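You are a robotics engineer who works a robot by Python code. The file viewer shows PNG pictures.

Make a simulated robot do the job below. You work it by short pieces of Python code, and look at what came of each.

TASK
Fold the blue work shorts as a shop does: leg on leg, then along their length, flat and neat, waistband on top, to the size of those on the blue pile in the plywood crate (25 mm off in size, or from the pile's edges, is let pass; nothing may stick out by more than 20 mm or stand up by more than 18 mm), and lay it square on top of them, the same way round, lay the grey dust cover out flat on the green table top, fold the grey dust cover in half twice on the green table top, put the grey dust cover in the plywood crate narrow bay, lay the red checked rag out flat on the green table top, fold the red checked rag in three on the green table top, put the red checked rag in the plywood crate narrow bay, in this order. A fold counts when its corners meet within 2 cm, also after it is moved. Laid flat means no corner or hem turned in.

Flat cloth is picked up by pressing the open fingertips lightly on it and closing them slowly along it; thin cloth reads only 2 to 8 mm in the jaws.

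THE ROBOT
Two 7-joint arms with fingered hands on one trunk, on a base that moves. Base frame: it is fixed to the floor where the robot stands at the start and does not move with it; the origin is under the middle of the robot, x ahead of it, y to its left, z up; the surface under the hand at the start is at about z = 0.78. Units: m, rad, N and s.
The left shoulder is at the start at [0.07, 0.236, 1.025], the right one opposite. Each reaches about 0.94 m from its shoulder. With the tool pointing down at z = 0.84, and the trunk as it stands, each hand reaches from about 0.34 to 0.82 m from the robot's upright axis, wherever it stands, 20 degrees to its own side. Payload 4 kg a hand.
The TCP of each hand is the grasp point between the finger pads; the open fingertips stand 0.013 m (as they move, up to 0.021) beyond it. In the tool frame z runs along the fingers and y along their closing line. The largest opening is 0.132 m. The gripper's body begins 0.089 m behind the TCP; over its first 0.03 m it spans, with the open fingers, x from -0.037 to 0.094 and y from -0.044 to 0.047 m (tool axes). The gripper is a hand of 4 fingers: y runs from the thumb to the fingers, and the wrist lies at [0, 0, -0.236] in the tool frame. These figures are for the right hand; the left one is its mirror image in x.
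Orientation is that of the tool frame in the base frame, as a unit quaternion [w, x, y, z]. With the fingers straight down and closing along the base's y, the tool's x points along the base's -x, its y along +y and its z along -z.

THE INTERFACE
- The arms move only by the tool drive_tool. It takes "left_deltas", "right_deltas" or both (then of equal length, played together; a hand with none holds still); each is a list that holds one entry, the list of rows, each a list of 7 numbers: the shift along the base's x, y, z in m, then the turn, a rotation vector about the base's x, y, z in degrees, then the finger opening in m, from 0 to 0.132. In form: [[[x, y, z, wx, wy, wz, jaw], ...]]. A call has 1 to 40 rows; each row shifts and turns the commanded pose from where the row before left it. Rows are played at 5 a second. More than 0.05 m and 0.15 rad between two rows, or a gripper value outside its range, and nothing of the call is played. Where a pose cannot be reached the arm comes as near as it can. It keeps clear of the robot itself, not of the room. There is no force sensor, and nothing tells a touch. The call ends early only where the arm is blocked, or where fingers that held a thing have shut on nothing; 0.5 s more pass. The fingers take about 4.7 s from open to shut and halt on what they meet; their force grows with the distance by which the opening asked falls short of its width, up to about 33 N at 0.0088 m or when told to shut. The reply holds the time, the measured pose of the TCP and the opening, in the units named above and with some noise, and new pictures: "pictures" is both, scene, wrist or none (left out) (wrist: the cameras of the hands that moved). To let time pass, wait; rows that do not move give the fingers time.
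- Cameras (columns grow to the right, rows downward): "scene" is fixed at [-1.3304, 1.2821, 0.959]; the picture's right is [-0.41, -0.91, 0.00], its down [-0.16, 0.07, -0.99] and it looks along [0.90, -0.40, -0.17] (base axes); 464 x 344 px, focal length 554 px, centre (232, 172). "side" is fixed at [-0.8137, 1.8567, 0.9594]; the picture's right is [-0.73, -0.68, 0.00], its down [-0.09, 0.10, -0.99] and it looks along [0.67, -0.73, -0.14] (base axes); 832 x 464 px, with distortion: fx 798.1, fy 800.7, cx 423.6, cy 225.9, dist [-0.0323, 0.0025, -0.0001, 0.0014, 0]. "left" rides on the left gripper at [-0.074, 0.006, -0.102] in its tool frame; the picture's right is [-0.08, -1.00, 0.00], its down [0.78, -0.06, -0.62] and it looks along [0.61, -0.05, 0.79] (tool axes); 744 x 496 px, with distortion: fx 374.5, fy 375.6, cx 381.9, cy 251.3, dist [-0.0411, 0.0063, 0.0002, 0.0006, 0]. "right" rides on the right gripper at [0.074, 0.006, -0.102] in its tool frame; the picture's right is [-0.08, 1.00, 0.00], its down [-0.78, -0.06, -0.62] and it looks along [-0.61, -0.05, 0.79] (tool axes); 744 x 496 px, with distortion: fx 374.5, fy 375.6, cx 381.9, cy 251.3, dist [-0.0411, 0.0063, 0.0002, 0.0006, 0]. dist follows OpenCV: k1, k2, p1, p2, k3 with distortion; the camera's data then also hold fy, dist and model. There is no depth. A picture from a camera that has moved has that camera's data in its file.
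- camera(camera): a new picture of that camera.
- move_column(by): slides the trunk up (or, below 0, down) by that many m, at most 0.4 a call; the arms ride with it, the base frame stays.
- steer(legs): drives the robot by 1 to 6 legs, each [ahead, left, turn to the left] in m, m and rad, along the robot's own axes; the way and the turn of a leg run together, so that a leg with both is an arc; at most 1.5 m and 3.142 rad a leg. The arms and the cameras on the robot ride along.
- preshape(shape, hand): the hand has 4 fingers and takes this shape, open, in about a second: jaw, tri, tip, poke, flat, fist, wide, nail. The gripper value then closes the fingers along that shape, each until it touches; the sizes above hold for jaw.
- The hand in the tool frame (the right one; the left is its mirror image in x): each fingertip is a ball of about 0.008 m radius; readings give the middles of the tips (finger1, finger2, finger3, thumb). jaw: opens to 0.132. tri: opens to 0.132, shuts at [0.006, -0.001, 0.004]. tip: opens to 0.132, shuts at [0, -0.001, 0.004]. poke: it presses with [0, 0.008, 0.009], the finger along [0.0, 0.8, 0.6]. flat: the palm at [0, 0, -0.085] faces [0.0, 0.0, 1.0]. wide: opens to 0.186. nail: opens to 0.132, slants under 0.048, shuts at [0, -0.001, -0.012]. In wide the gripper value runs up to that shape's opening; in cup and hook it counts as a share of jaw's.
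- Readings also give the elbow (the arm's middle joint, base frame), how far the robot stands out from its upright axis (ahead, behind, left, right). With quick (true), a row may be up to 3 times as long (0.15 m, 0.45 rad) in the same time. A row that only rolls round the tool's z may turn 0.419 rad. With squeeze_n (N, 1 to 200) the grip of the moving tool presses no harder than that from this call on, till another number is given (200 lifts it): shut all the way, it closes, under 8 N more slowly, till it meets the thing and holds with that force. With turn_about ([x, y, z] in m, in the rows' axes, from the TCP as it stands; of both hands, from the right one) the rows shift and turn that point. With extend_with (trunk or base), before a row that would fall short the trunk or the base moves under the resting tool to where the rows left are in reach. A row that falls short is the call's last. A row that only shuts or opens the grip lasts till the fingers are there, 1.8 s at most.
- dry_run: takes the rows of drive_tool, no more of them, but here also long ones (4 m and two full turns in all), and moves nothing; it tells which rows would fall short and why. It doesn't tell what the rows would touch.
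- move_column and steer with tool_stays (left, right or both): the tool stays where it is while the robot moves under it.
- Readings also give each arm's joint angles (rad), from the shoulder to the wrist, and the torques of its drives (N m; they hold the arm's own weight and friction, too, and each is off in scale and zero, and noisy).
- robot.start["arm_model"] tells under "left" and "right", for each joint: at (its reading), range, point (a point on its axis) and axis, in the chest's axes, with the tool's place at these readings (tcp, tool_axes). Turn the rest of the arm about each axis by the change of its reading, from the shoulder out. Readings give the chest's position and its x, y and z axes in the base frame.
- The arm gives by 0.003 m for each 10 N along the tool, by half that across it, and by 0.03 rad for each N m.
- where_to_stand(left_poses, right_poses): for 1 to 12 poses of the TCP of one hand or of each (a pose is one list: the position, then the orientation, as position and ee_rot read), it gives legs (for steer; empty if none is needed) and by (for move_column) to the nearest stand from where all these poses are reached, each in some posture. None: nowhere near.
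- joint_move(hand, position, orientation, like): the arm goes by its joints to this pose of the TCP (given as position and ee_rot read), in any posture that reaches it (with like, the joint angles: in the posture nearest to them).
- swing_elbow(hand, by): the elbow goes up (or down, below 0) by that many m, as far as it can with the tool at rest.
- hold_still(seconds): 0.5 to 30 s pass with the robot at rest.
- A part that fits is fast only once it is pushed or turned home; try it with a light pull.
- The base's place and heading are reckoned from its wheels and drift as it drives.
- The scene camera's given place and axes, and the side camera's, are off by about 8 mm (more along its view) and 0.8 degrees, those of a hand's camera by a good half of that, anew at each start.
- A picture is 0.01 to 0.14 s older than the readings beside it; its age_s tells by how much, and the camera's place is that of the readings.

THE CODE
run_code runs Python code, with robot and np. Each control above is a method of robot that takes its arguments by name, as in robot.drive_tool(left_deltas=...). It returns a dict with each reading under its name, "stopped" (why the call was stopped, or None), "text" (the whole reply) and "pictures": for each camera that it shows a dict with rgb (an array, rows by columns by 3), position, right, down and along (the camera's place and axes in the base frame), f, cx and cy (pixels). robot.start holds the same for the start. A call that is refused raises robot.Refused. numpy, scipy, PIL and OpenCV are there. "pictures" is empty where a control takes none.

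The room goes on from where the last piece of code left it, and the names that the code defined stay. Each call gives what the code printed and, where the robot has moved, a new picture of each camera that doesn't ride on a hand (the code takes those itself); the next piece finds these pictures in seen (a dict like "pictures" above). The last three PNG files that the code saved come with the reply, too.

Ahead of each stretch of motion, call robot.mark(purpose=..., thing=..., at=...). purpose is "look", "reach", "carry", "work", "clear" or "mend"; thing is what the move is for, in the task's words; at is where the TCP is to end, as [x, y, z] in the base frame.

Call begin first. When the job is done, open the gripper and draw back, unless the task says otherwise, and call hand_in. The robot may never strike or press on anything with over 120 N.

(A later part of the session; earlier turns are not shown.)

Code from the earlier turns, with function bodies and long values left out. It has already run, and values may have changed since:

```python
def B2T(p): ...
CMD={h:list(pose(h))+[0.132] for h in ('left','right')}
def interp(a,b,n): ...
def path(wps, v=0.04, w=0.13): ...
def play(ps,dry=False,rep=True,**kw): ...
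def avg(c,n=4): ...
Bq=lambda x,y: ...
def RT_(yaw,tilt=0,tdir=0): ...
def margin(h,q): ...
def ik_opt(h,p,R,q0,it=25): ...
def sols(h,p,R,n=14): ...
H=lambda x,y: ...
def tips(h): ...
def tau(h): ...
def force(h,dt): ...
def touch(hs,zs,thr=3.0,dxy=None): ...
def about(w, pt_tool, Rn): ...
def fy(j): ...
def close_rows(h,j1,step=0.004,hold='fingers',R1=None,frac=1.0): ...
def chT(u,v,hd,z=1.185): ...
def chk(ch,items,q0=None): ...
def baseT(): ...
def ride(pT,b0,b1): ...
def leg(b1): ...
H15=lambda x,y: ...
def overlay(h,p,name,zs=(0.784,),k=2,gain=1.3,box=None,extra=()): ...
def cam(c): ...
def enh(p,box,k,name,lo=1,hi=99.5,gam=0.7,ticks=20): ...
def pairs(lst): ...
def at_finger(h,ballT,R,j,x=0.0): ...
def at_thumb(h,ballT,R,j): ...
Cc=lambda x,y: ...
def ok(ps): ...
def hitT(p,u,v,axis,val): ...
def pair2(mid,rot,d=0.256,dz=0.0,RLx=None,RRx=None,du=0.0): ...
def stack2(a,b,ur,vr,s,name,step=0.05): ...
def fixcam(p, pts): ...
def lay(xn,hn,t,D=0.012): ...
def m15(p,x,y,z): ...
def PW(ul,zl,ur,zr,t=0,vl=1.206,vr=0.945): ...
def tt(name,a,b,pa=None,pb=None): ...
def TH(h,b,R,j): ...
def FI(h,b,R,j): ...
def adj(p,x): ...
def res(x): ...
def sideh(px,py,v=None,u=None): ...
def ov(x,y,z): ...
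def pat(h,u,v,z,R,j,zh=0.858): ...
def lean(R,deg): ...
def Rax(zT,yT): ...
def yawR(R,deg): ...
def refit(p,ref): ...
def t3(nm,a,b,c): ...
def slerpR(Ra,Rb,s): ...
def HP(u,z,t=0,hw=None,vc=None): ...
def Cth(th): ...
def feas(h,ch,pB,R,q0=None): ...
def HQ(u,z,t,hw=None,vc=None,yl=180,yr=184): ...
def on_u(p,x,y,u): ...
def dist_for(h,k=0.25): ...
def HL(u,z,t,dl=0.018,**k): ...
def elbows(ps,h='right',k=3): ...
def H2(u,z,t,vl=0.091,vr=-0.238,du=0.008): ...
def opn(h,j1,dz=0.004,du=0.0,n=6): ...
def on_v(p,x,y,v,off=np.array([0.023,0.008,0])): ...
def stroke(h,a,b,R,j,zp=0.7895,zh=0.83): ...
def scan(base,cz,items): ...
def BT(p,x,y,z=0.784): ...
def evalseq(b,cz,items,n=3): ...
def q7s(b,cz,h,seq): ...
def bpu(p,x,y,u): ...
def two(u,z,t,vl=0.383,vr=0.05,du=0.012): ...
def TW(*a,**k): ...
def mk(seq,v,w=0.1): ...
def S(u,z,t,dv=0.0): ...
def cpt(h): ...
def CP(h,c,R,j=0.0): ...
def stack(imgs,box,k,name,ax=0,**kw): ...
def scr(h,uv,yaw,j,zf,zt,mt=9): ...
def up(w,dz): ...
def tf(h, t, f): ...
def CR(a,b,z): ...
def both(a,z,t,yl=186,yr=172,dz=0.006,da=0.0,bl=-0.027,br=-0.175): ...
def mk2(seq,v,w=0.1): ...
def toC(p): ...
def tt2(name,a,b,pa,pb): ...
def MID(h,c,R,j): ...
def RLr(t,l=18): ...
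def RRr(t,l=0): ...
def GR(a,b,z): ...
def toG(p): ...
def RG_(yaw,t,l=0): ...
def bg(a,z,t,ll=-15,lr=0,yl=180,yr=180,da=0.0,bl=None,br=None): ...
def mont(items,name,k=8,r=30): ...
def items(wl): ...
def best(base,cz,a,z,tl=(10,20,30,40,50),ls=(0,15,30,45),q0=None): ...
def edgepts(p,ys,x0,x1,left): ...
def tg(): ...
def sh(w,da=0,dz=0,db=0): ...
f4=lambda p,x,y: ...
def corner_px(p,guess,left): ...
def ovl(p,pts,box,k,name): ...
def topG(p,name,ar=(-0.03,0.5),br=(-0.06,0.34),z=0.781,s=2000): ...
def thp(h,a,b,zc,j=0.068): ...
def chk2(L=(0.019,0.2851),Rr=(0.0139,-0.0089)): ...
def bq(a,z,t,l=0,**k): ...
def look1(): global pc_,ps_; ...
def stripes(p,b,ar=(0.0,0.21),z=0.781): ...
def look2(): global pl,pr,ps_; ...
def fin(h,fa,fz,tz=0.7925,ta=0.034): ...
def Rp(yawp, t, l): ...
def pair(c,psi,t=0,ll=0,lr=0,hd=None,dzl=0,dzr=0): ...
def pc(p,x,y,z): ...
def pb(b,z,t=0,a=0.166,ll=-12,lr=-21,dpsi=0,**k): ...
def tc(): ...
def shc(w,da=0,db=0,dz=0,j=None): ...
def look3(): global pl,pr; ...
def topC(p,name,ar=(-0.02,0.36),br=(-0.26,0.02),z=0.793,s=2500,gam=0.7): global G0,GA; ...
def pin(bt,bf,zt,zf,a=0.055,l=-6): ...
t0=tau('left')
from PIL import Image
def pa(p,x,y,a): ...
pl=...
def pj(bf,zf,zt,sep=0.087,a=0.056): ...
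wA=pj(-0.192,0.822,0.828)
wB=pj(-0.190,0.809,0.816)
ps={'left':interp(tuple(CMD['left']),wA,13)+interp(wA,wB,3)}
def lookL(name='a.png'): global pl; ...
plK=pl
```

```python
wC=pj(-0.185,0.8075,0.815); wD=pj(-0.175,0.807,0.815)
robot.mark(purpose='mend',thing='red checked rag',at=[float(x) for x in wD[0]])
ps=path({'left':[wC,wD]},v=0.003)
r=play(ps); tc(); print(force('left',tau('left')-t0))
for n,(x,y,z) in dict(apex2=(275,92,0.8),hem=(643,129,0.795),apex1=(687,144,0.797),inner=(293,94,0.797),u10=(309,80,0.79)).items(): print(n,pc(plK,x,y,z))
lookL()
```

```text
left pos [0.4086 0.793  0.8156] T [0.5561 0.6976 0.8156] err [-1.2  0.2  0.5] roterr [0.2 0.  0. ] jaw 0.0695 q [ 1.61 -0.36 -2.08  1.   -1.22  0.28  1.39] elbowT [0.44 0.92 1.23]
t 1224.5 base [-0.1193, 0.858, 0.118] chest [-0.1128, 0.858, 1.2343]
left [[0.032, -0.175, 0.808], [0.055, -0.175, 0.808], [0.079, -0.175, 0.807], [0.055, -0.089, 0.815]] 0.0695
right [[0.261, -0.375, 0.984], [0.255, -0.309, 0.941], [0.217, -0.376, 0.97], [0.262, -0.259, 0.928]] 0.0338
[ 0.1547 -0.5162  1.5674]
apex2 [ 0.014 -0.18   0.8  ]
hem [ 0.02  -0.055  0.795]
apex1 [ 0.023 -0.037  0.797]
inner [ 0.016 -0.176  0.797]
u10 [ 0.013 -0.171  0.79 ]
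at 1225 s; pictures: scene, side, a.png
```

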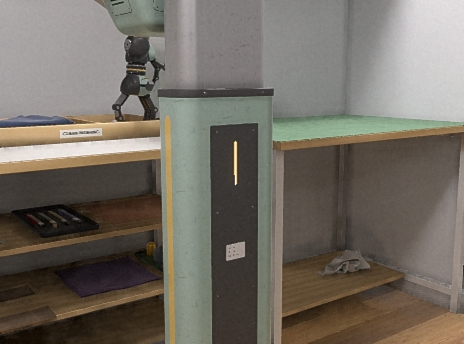

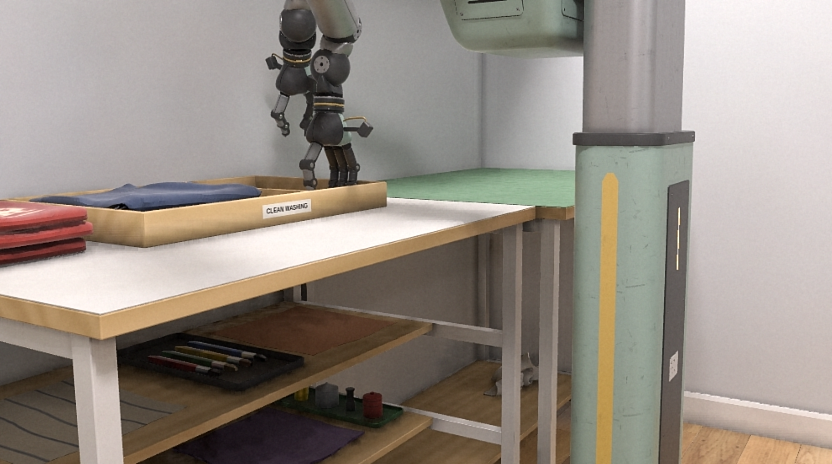

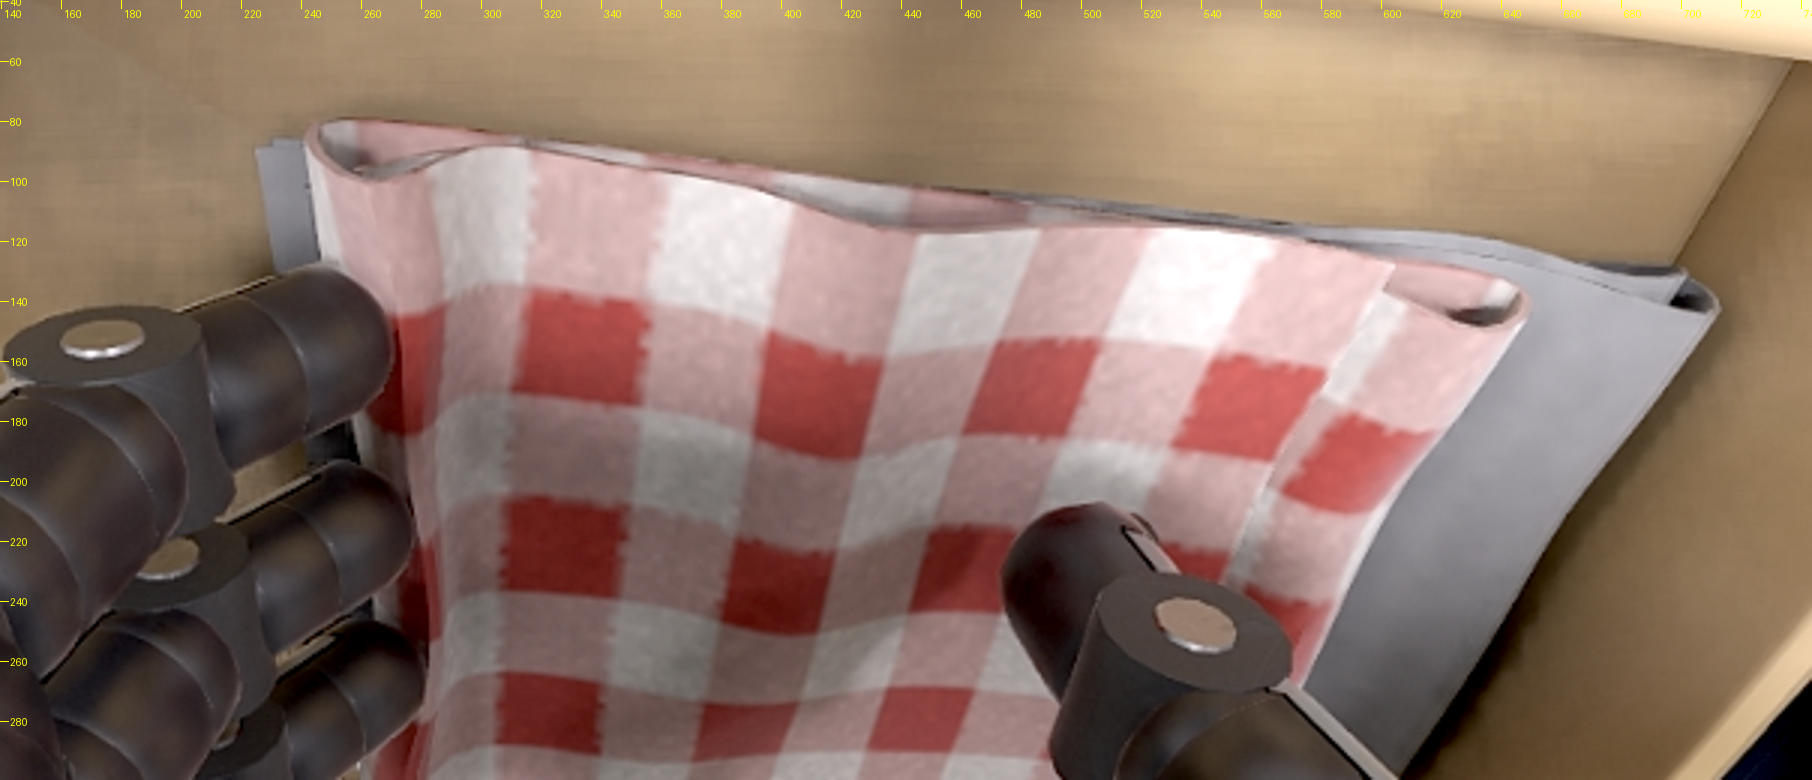

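```python
for n,(x,y,z) in dict(apex2=(242,86,0.798),hem=(604,127,0.795),apex1=(649,142,0.797),u10=(259,81,0.79),cov=(225,89,0.788)).items(): print(n,pc(pl,x,y,z))
wE=pj(-0.171,0.805,0.813); wF=pj(-0.169,0.8005,0.811)
ps=path({'left':[wE,wF]},v=0.003)
r=play(ps); tc(); print(force('left',tau('left')-t0))
lookL()
```

```text
apex2 [ 0.013 -0.174  0.798]
hem [ 0.02  -0.054  0.795]
apex1 [ 0.024 -0.036  0.797]
u10 [ 0.014 -0.171  0.79 ]
cov [ 0.017 -0.182  0.788]
left pos [0.4083 0.7979 0.8102] T [0.5567 0.7024 0.8102] err [-0.8 -0.6  0.4] roterr [-0.2 -0.1  0. ] jaw 0.0695 q [ 1.6  -0.37 -2.09  0.98 -1.23  0.28  1.38] elbowT [0.44 0.92 1.23]
t 1225.9 base [-0.1193, 0.858, 0.118] chest [-0.1129, 0.8581, 1.2343]
left [[0.032, -0.17, 0.801], [0.055, -0.17, 0.801], [0.079, -0.17, 0.801], [0.055, -0.084, 0.811]] 0.0695
right [[0.261, -0.375, 0.984], [0.255, -0.309, 0.941], [0.217, -0.376, 0.97], [0.262, -0.259, 0.928]] 0.0338
[ 0.0646 -1.2517  2.3486]
at 1226 s; pictures: scene, side, a.png
```

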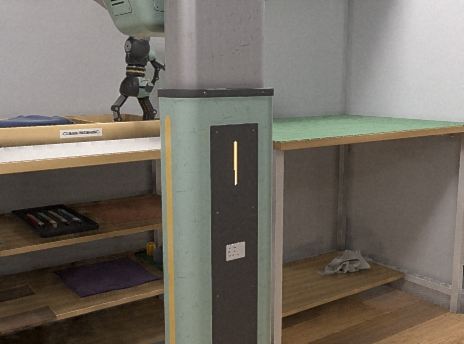

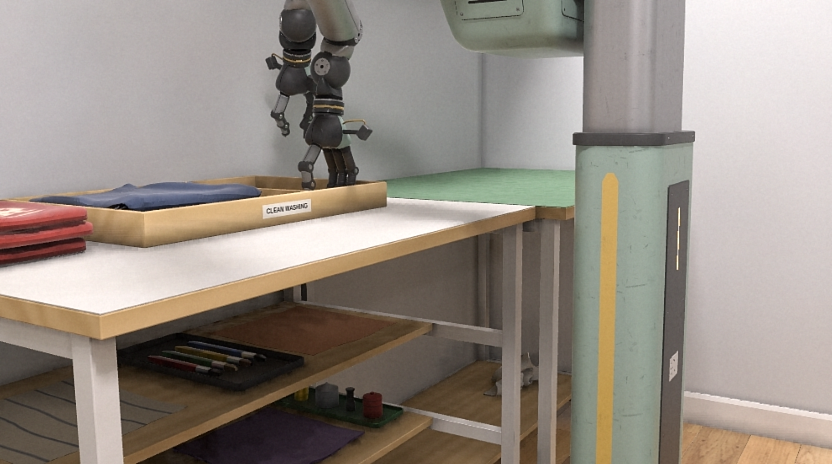

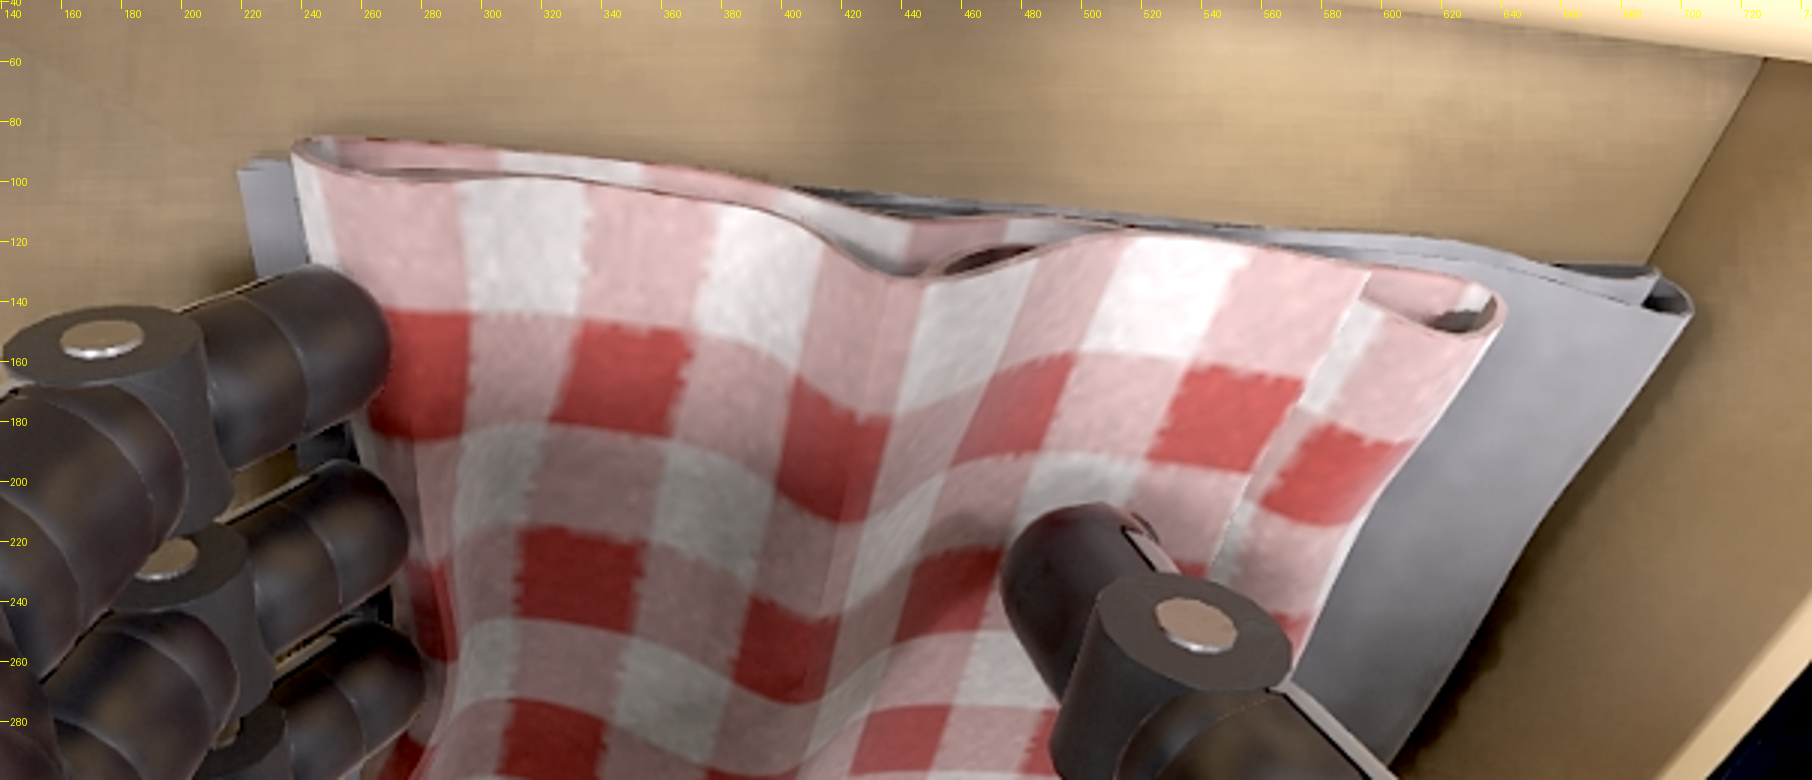

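```python
wp=[pj(-0.169,0.7990,0.809,sep=0.090),pj(-0.169,0.7985,0.805,sep=0.093),pj(-0.169,0.7985,0.8015,sep=0.093),pj(-0.169,0.7985,0.8012,sep=0.093)]
r=play({'left':wp}); tc(); print(force('left',tau('left')-t0))
lookL()
```

```text
left pos [0.4076 0.8014 0.8044] T [0.5567 0.706  0.8044] err [-1.1 -0.8  0.3] roterr [ 0.2 -0.   0. ] jaw 0.0761 q [ 1.59 -0.26 -2.04  1.11 -1.16  0.22  1.4 ] elbowT [0.46 0.95 1.23]
t 1228.0 base [-0.1193, 0.858, 0.118] chest [-0.1128, 0.8582, 1.2343]
left [[0.033, -0.17, 0.798], [0.055, -0.171, 0.798], [0.077, -0.172, 0.799], [0.054, -0.078, 0.801]] 0.0761
right [[0.261, -0.376, 0.984], [0.255, -0.309, 0.941], [0.217, -0.376, 0.97], [0.262, -0.259, 0.928]] 0.0338
[1.3638 0.1899 0.3666]
at 1228 s; pictures: scene, side, a.png
```

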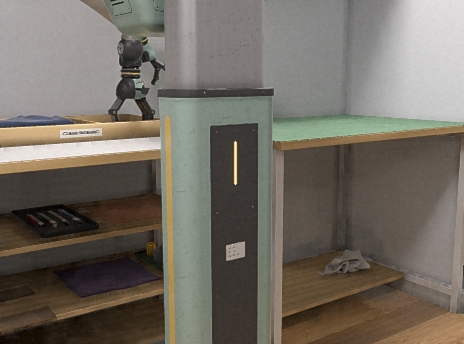

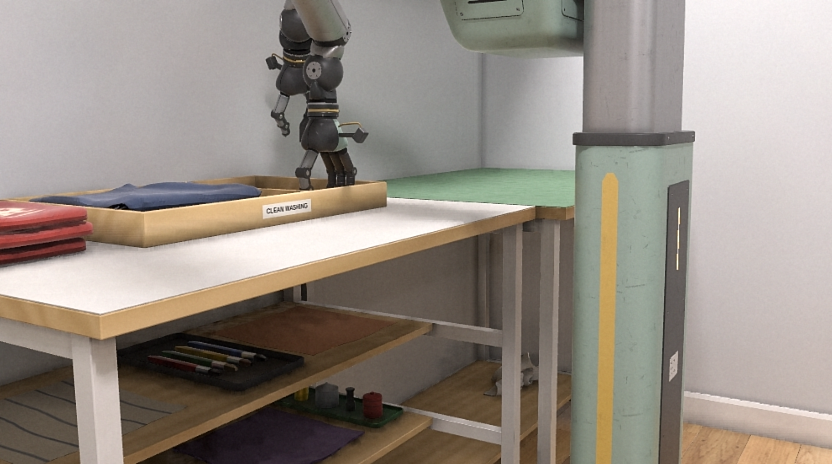

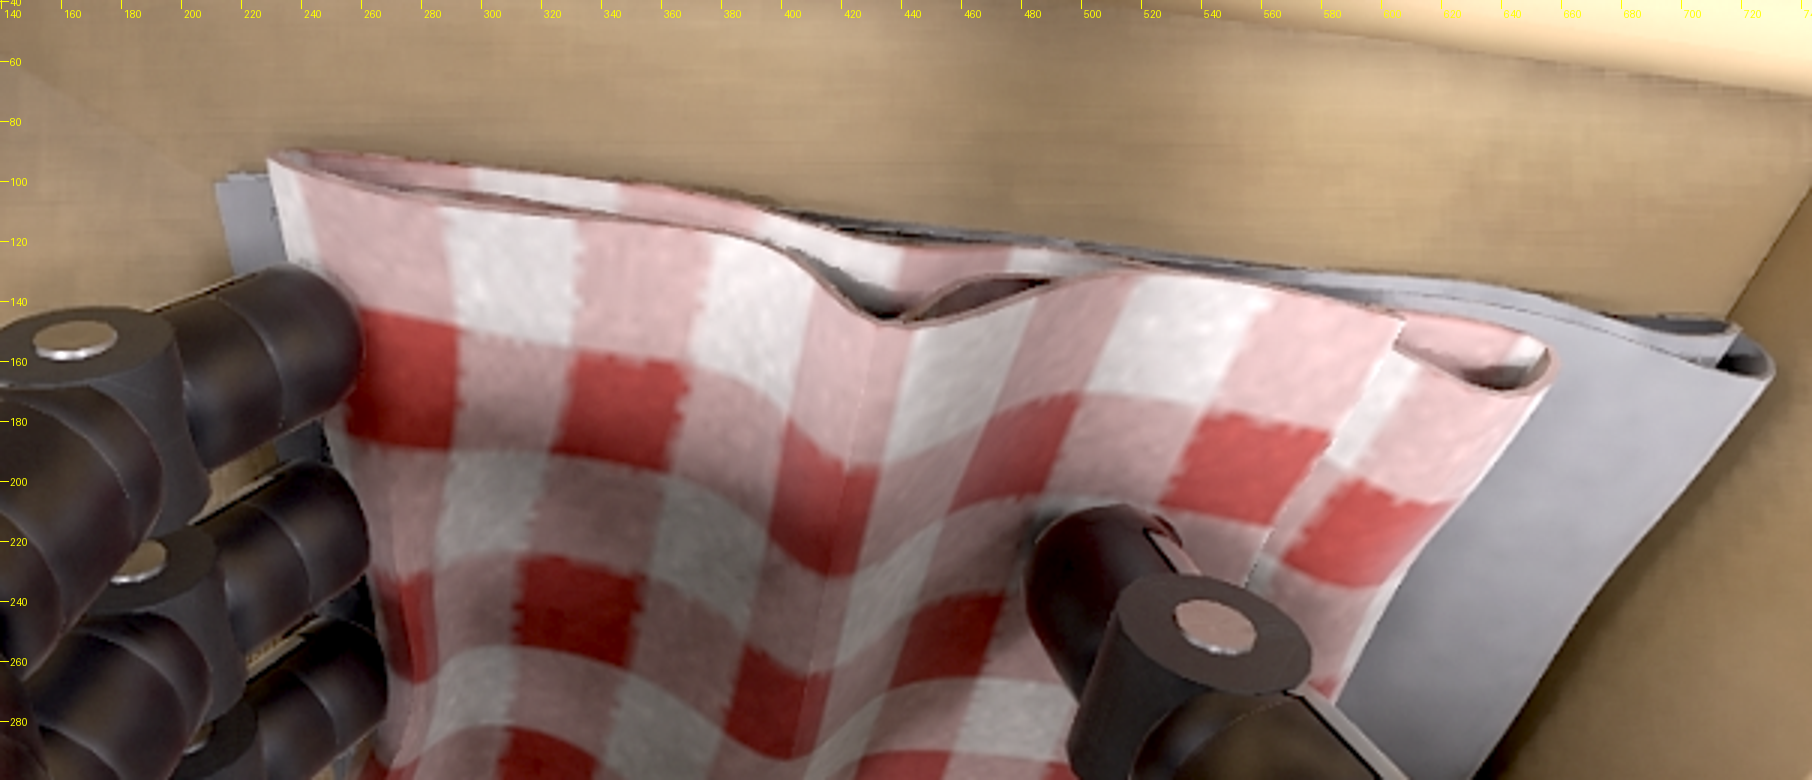

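```python
wp=[pj(-0.169,0.7972,0.8000,sep=0.093),pj(-0.169,0.7972,0.8000,sep=0.0965),pj(-0.169,0.7972,0.8000,sep=0.100),pj(-0.169,0.7972,0.8000,sep=0.1035)]
r=play({'left':wp}); tc(); print(force('left',tau('left')-t0))
lookL()
```

```text
left pos [0.4073 0.807  0.8029] T [0.5575 0.7115 0.8029] err [-0.8 -0.4  0.1] roterr [ 0.1 -0.   0. ] jaw 0.0862 q [ 1.59 -0.25 -2.04  1.12 -1.15  0.21  1.4 ] elbowT [0.46 0.96 1.23]
t 1229.3 base [-0.1193, 0.858, 0.118] chest [-0.1129, 0.8585, 1.2343]
left [[0.033, -0.172, 0.797], [0.056, -0.171, 0.798], [0.078, -0.171, 0.798], [0.055, -0.067, 0.799]] 0.0862
right [[0.261, -0.375, 0.984], [0.255, -0.308, 0.941], [0.217, -0.376, 0.97], [0.262, -0.259, 0.928]] 0.0338
[0.8899 0.3409 0.0268]
at 1229 s; pictures: scene, side, a.png
```

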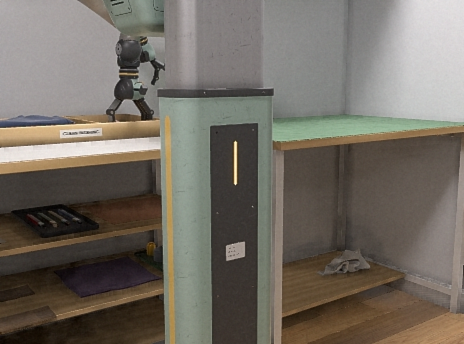

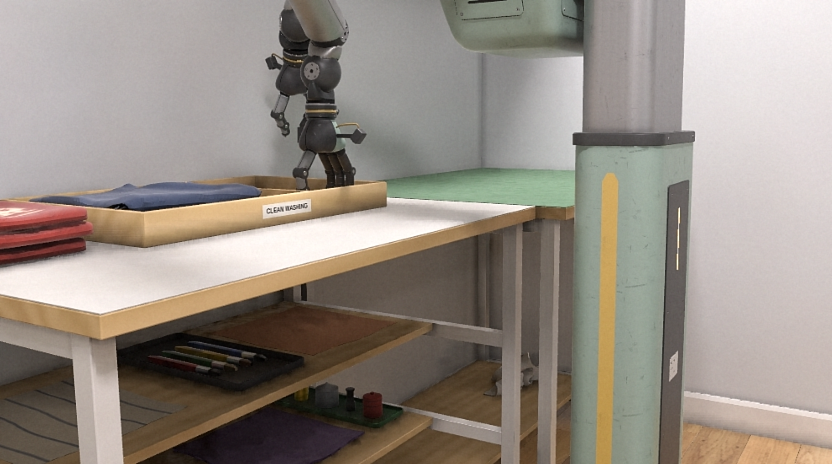

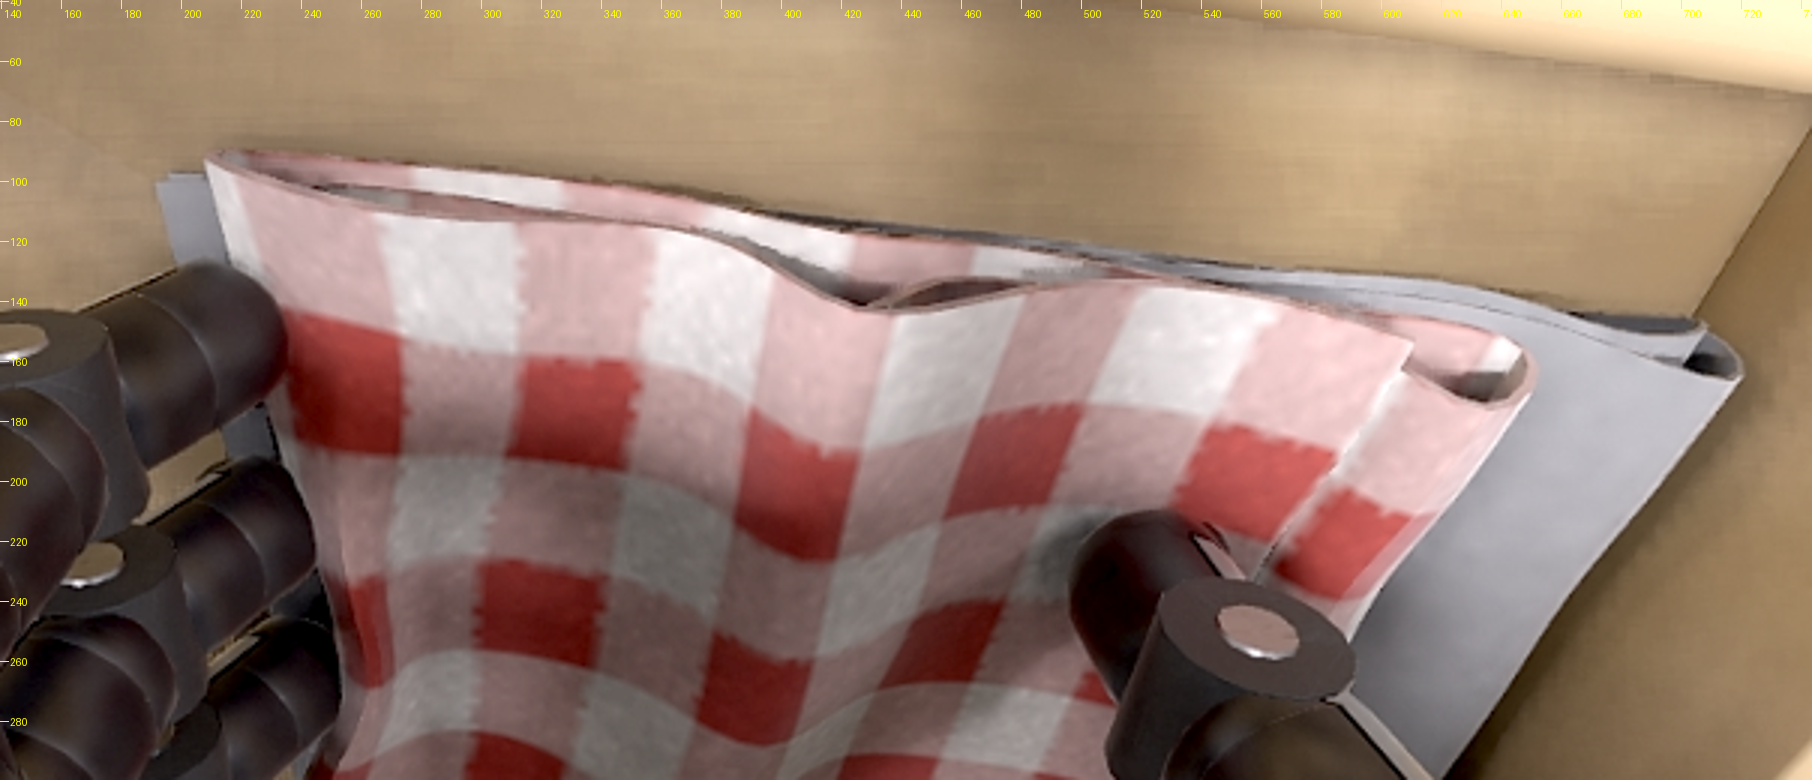

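```python
for n,(x,y,z) in dict(apex2=(208,92,0.795),hem=(611,154,0.797),apex1=(651,166,0.797)).items(): print(n,pc(pl,x,y,z))
wp=[pj(-0.169,0.7962,0.7990,sep=0.1035),pj(-0.169,0.7962,0.7990,sep=0.107),pj(-0.169,0.7962,0.7990,sep=0.1105)]
r=play({'left':wp}); tc(); print(force('left',tau('left')-t0))
lookL()
```

```text
apex2 [ 0.014 -0.168  0.795]
hem [ 0.023 -0.048  0.797]
apex1 [ 0.025 -0.033  0.797]
left pos [0.4069 0.81   0.8027] T [0.5577 0.7146 0.8027] err [-0.9 -0.9  0.9] roterr [-0.1  0.1  0. ] jaw 0.0925 q [ 1.59 -0.23 -2.04  1.14 -1.15  0.2   1.4 ] elbowT [0.46 0.96 1.23]
t 1230.4 base [-0.1193, 0.858, 0.118] chest [-0.1129, 0.8586, 1.2343]
left [[0.032, -0.171, 0.797], [0.056, -0.17, 0.797], [0.079, -0.171, 0.796], [0.055, -0.06, 0.799]] 0.0925
right [[0.261, -0.375, 0.984], [0.255, -0.308, 0.941], [0.217, -0.376, 0.97], [0.262, -0.259, 0.928]] 0.0338
[ 0.9636 -0.0002  1.4158]
at 1230 s; pictures: scene, side, a.png
```

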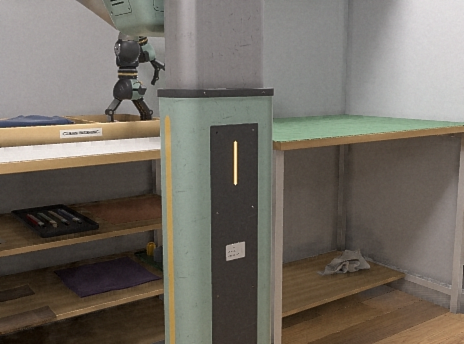

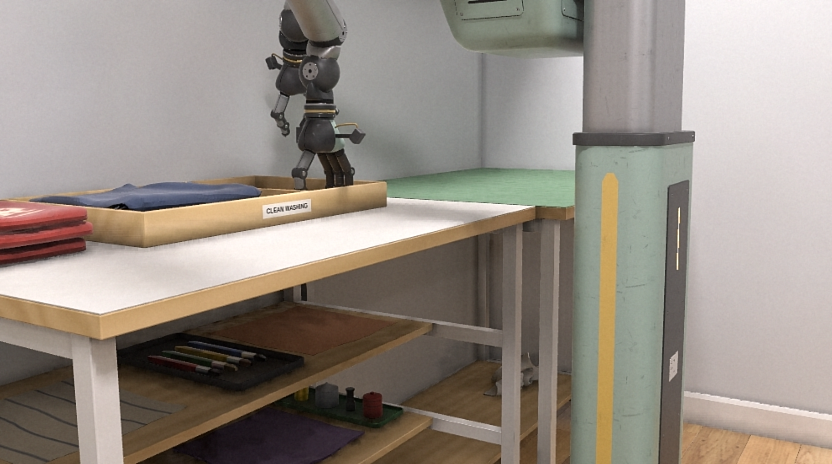

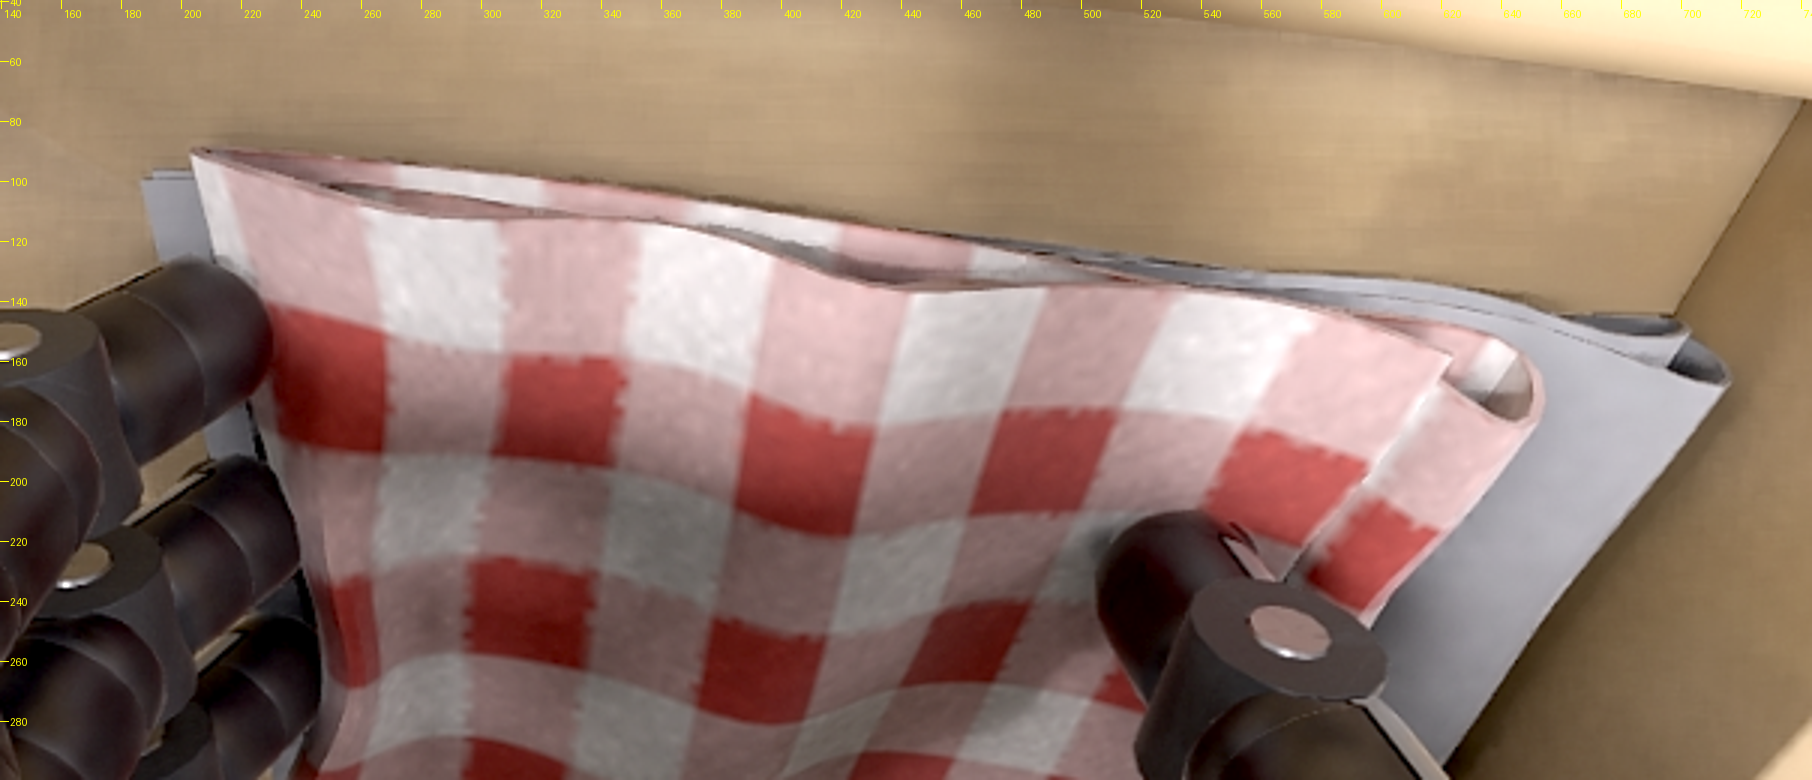

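```python
for n,(x,y,z) in dict(apex2=(203,91,0.795),inner=(249,102,0.795),hem=(623,158,0.798),apex1=(654,171,0.798)).items(): print(n,pc(pl,x,y,z))
s=0.114; bt=-0.169+np.sqrt(s**2-0.0028**2)
wp=[pj(-0.169,0.7962,0.7990,sep=s)]+[pin(bt,bt-np.sqrt(s**2-(zf-0.799)**2),0.799,zf,a=0.056,l=0) for zf in (0.799,0.803,0.808,0.814)]
r=play({'left':wp}); tc(); print(force('left',tau('left')-t0))
lookL()
```

```text
apex2 [ 0.013 -0.167  0.795]
inner [ 0.016 -0.154  0.795]
hem [ 0.023 -0.041  0.798]
apex1 [ 0.026 -0.029  0.798]
left pos [0.4066 0.814  0.8113] T [0.5582 0.7185 0.8113] err [-0.8  0.2  0.4] roterr [0.1 0.  0. ] jaw 0.0959 q [ 1.58 -0.06 -1.97  1.32 -1.04  0.13  1.4 ] elbowT [0.48 1.02 1.23]
t 1232.0 base [-0.1193, 0.858, 0.118] chest [-0.1129, 0.8593, 1.2343]
left [[0.032, -0.168, 0.815], [0.055, -0.168, 0.814], [0.078, -0.169, 0.815], [0.055, -0.054, 0.799]] 0.0959
right [[0.261, -0.375, 0.984], [0.255, -0.308, 0.941], [0.217, -0.375, 0.971], [0.262, -0.258, 0.928]] 0.0338
[ 2.2292  1.6341 -2.7404]
at 1232 s; pictures: scene, side, a.png
```

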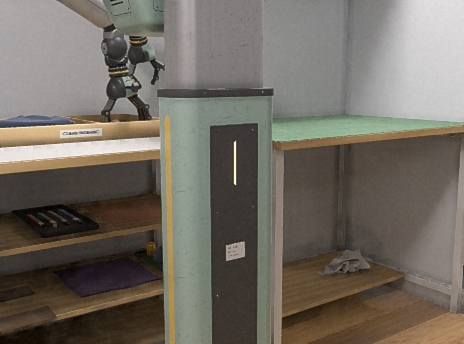

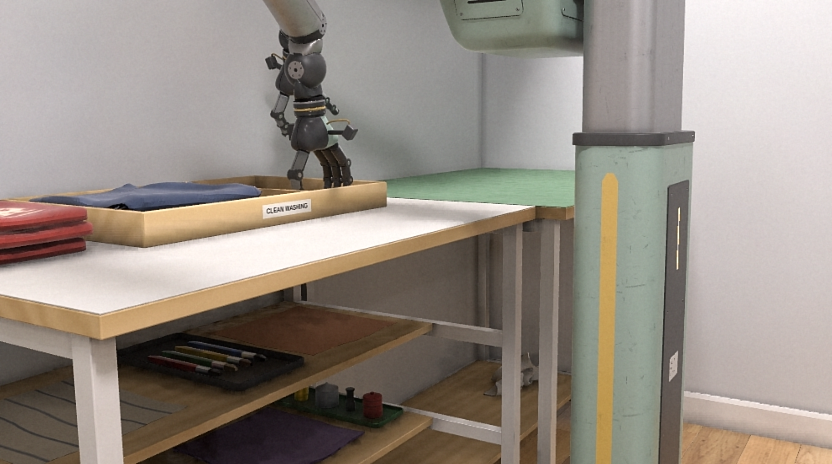

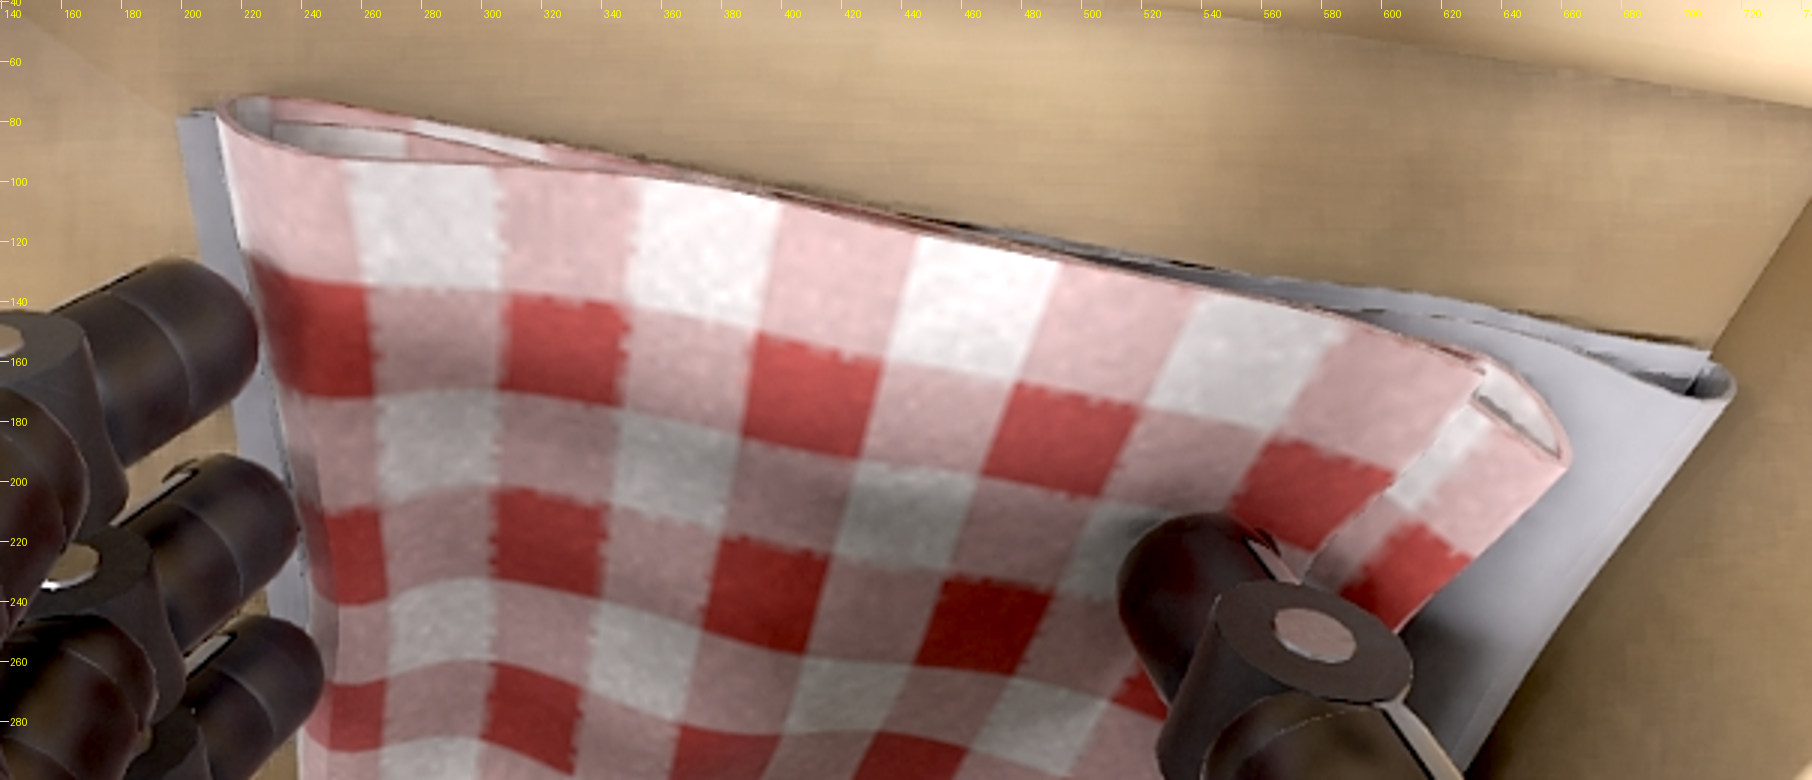

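```python
w1=shc(tuple(CMD['left']),dz=0.012); w2=shc(tuple(CMD['left']),dz=0.05,db=0.012,j=0.115)
robot.mark(purpose='clear',thing='red checked rag',at=[float(x) for x in w2[0]])
ps=path({'left':[w1,w2]},v=[0.005,0.012])
r=play(ps); tc()
pl=avg('left',6); plM=pl
Image.fromarray(pl['rgb'].astype(np.uint8)).resize((1488,992),Image.LANCZOS).save('c.png')
enh(pl,(180,20,620,160),4,'a.png',gam=0.7)
```

```text
left pos [0.4051 0.8254 0.8604] T [0.559  0.73   0.8604] err [-1.  -0.3 -0.5] roterr [-0.1  0.1  0. ] jaw 0.1138 q [ 1.67  0.   -1.92  1.42 -1.09  0.17  1.44] elbowT [0.48 1.04 1.26]
t 1234.1 base [-0.1193, 0.858, 0.118] chest [-0.1127, 0.8585, 1.2341]
left [[0.032, -0.166, 0.865], [0.055, -0.166, 0.866], [0.078, -0.166, 0.864], [0.055, -0.035, 0.847]] 0.1138
right [[0.261, -0.375, 0.984], [0.255, -0.308, 0.941], [0.217, -0.376, 0.97], [0.262, -0.259, 0.928]] 0.0338
at 1234 s; pictures: scene, side, c.png, a.png
```

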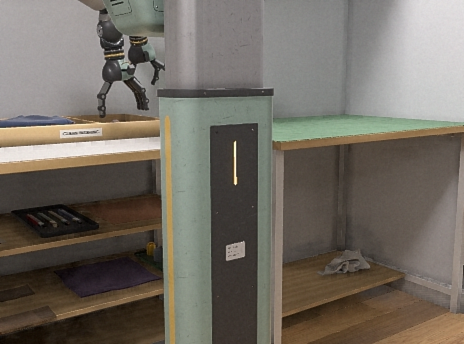

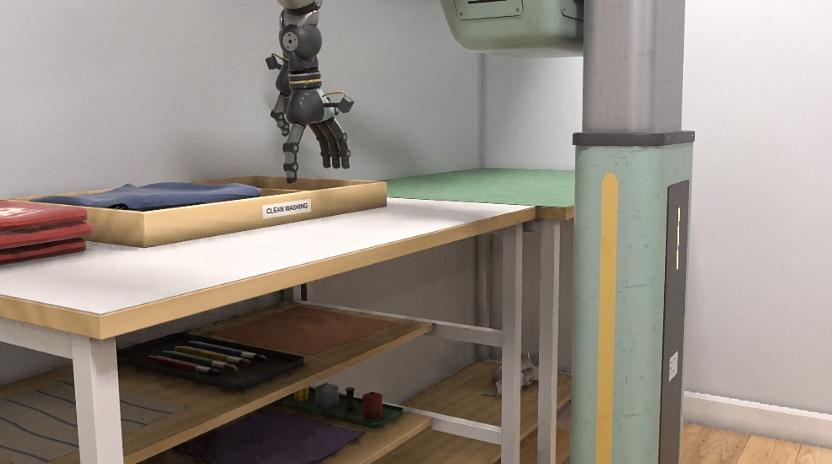

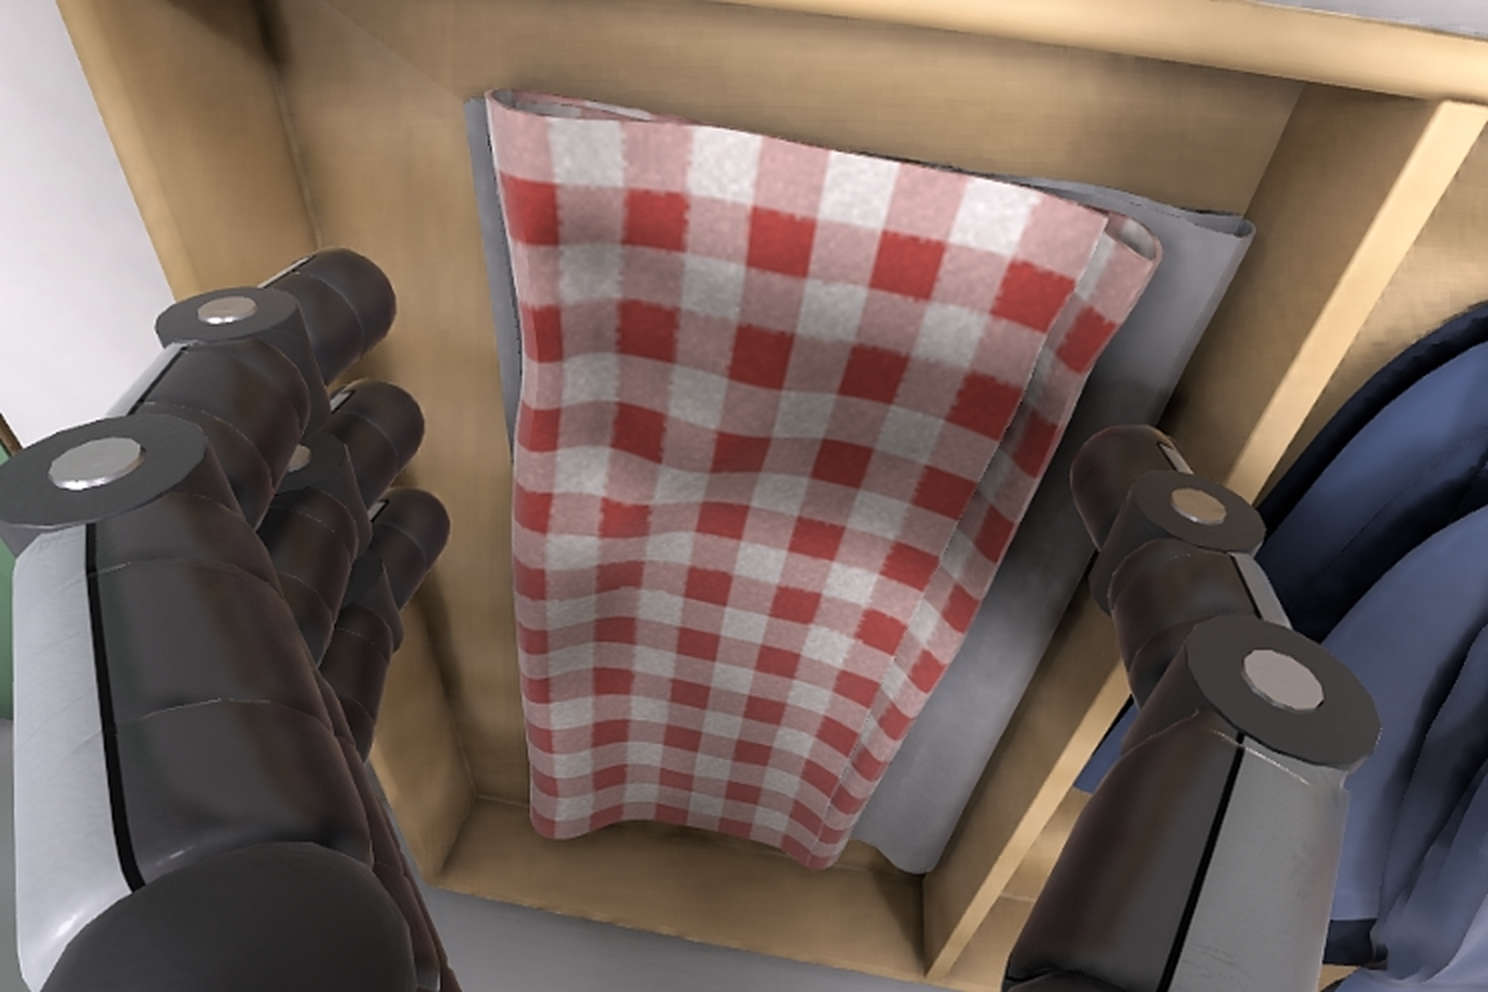

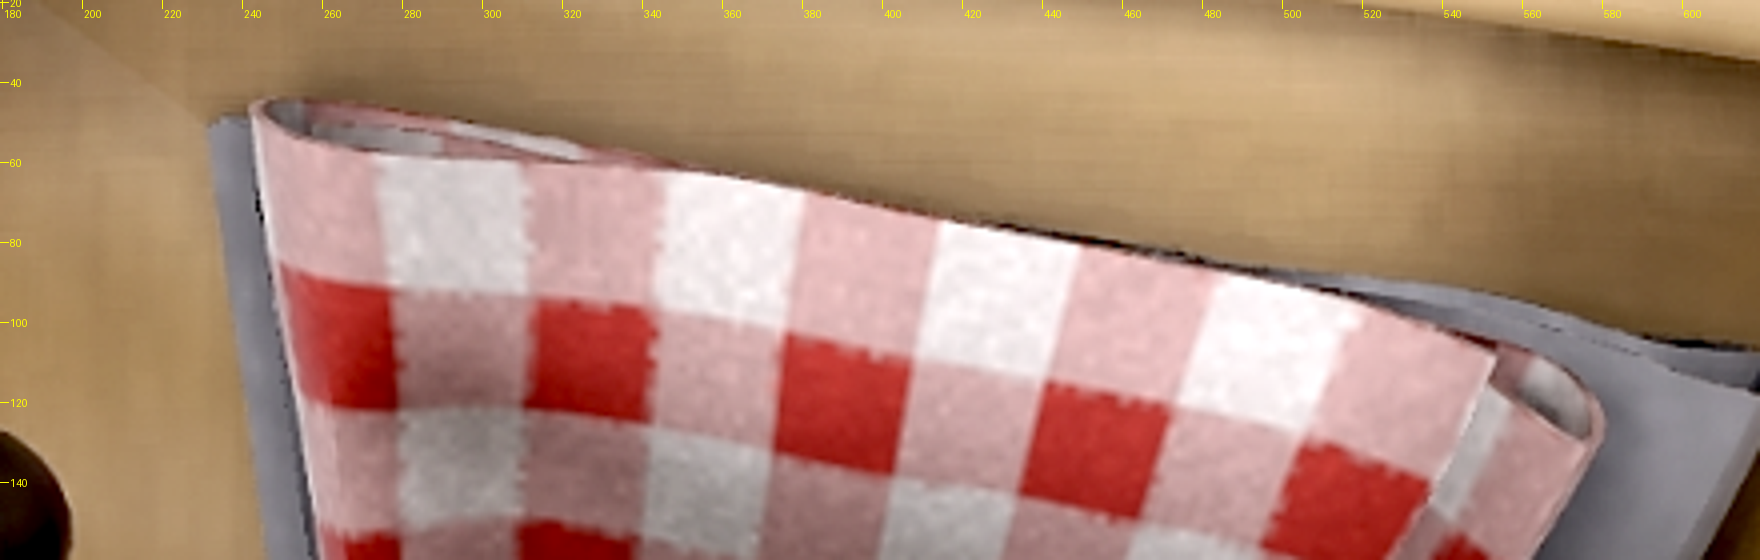

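```python
for n,(x,y,z) in dict(apex2=(243,47,0.797),inner=(257,50,0.795),u10=(255,45,0.792),hem=(553,107,0.797),apex1=(580,125,0.80),u20=(578,127,0.802),cov1=(232,51,0.788),cov2=(626,113,0.792)).items(): print(n,pc(pl,x,y,z))
enh(pl,(230,330,500,450),6,'a.png',gam=0.7)
enh(pl,(500,80,660,180),9,'b.png',gam=0.7)
```

```text
apex2 [ 0.013 -0.169  0.797]
inner [ 0.014 -0.164  0.795]
u10 [ 0.013 -0.166  0.792]
hem [ 0.022 -0.038  0.797]
apex1 [ 0.027 -0.026  0.8  ]
u20 [ 0.028 -0.028  0.802]
cov1 [ 0.017 -0.179  0.788]
cov2 [ 0.022 -0.007  0.792]
at 1234 s; pictures: a.png, b.png
```

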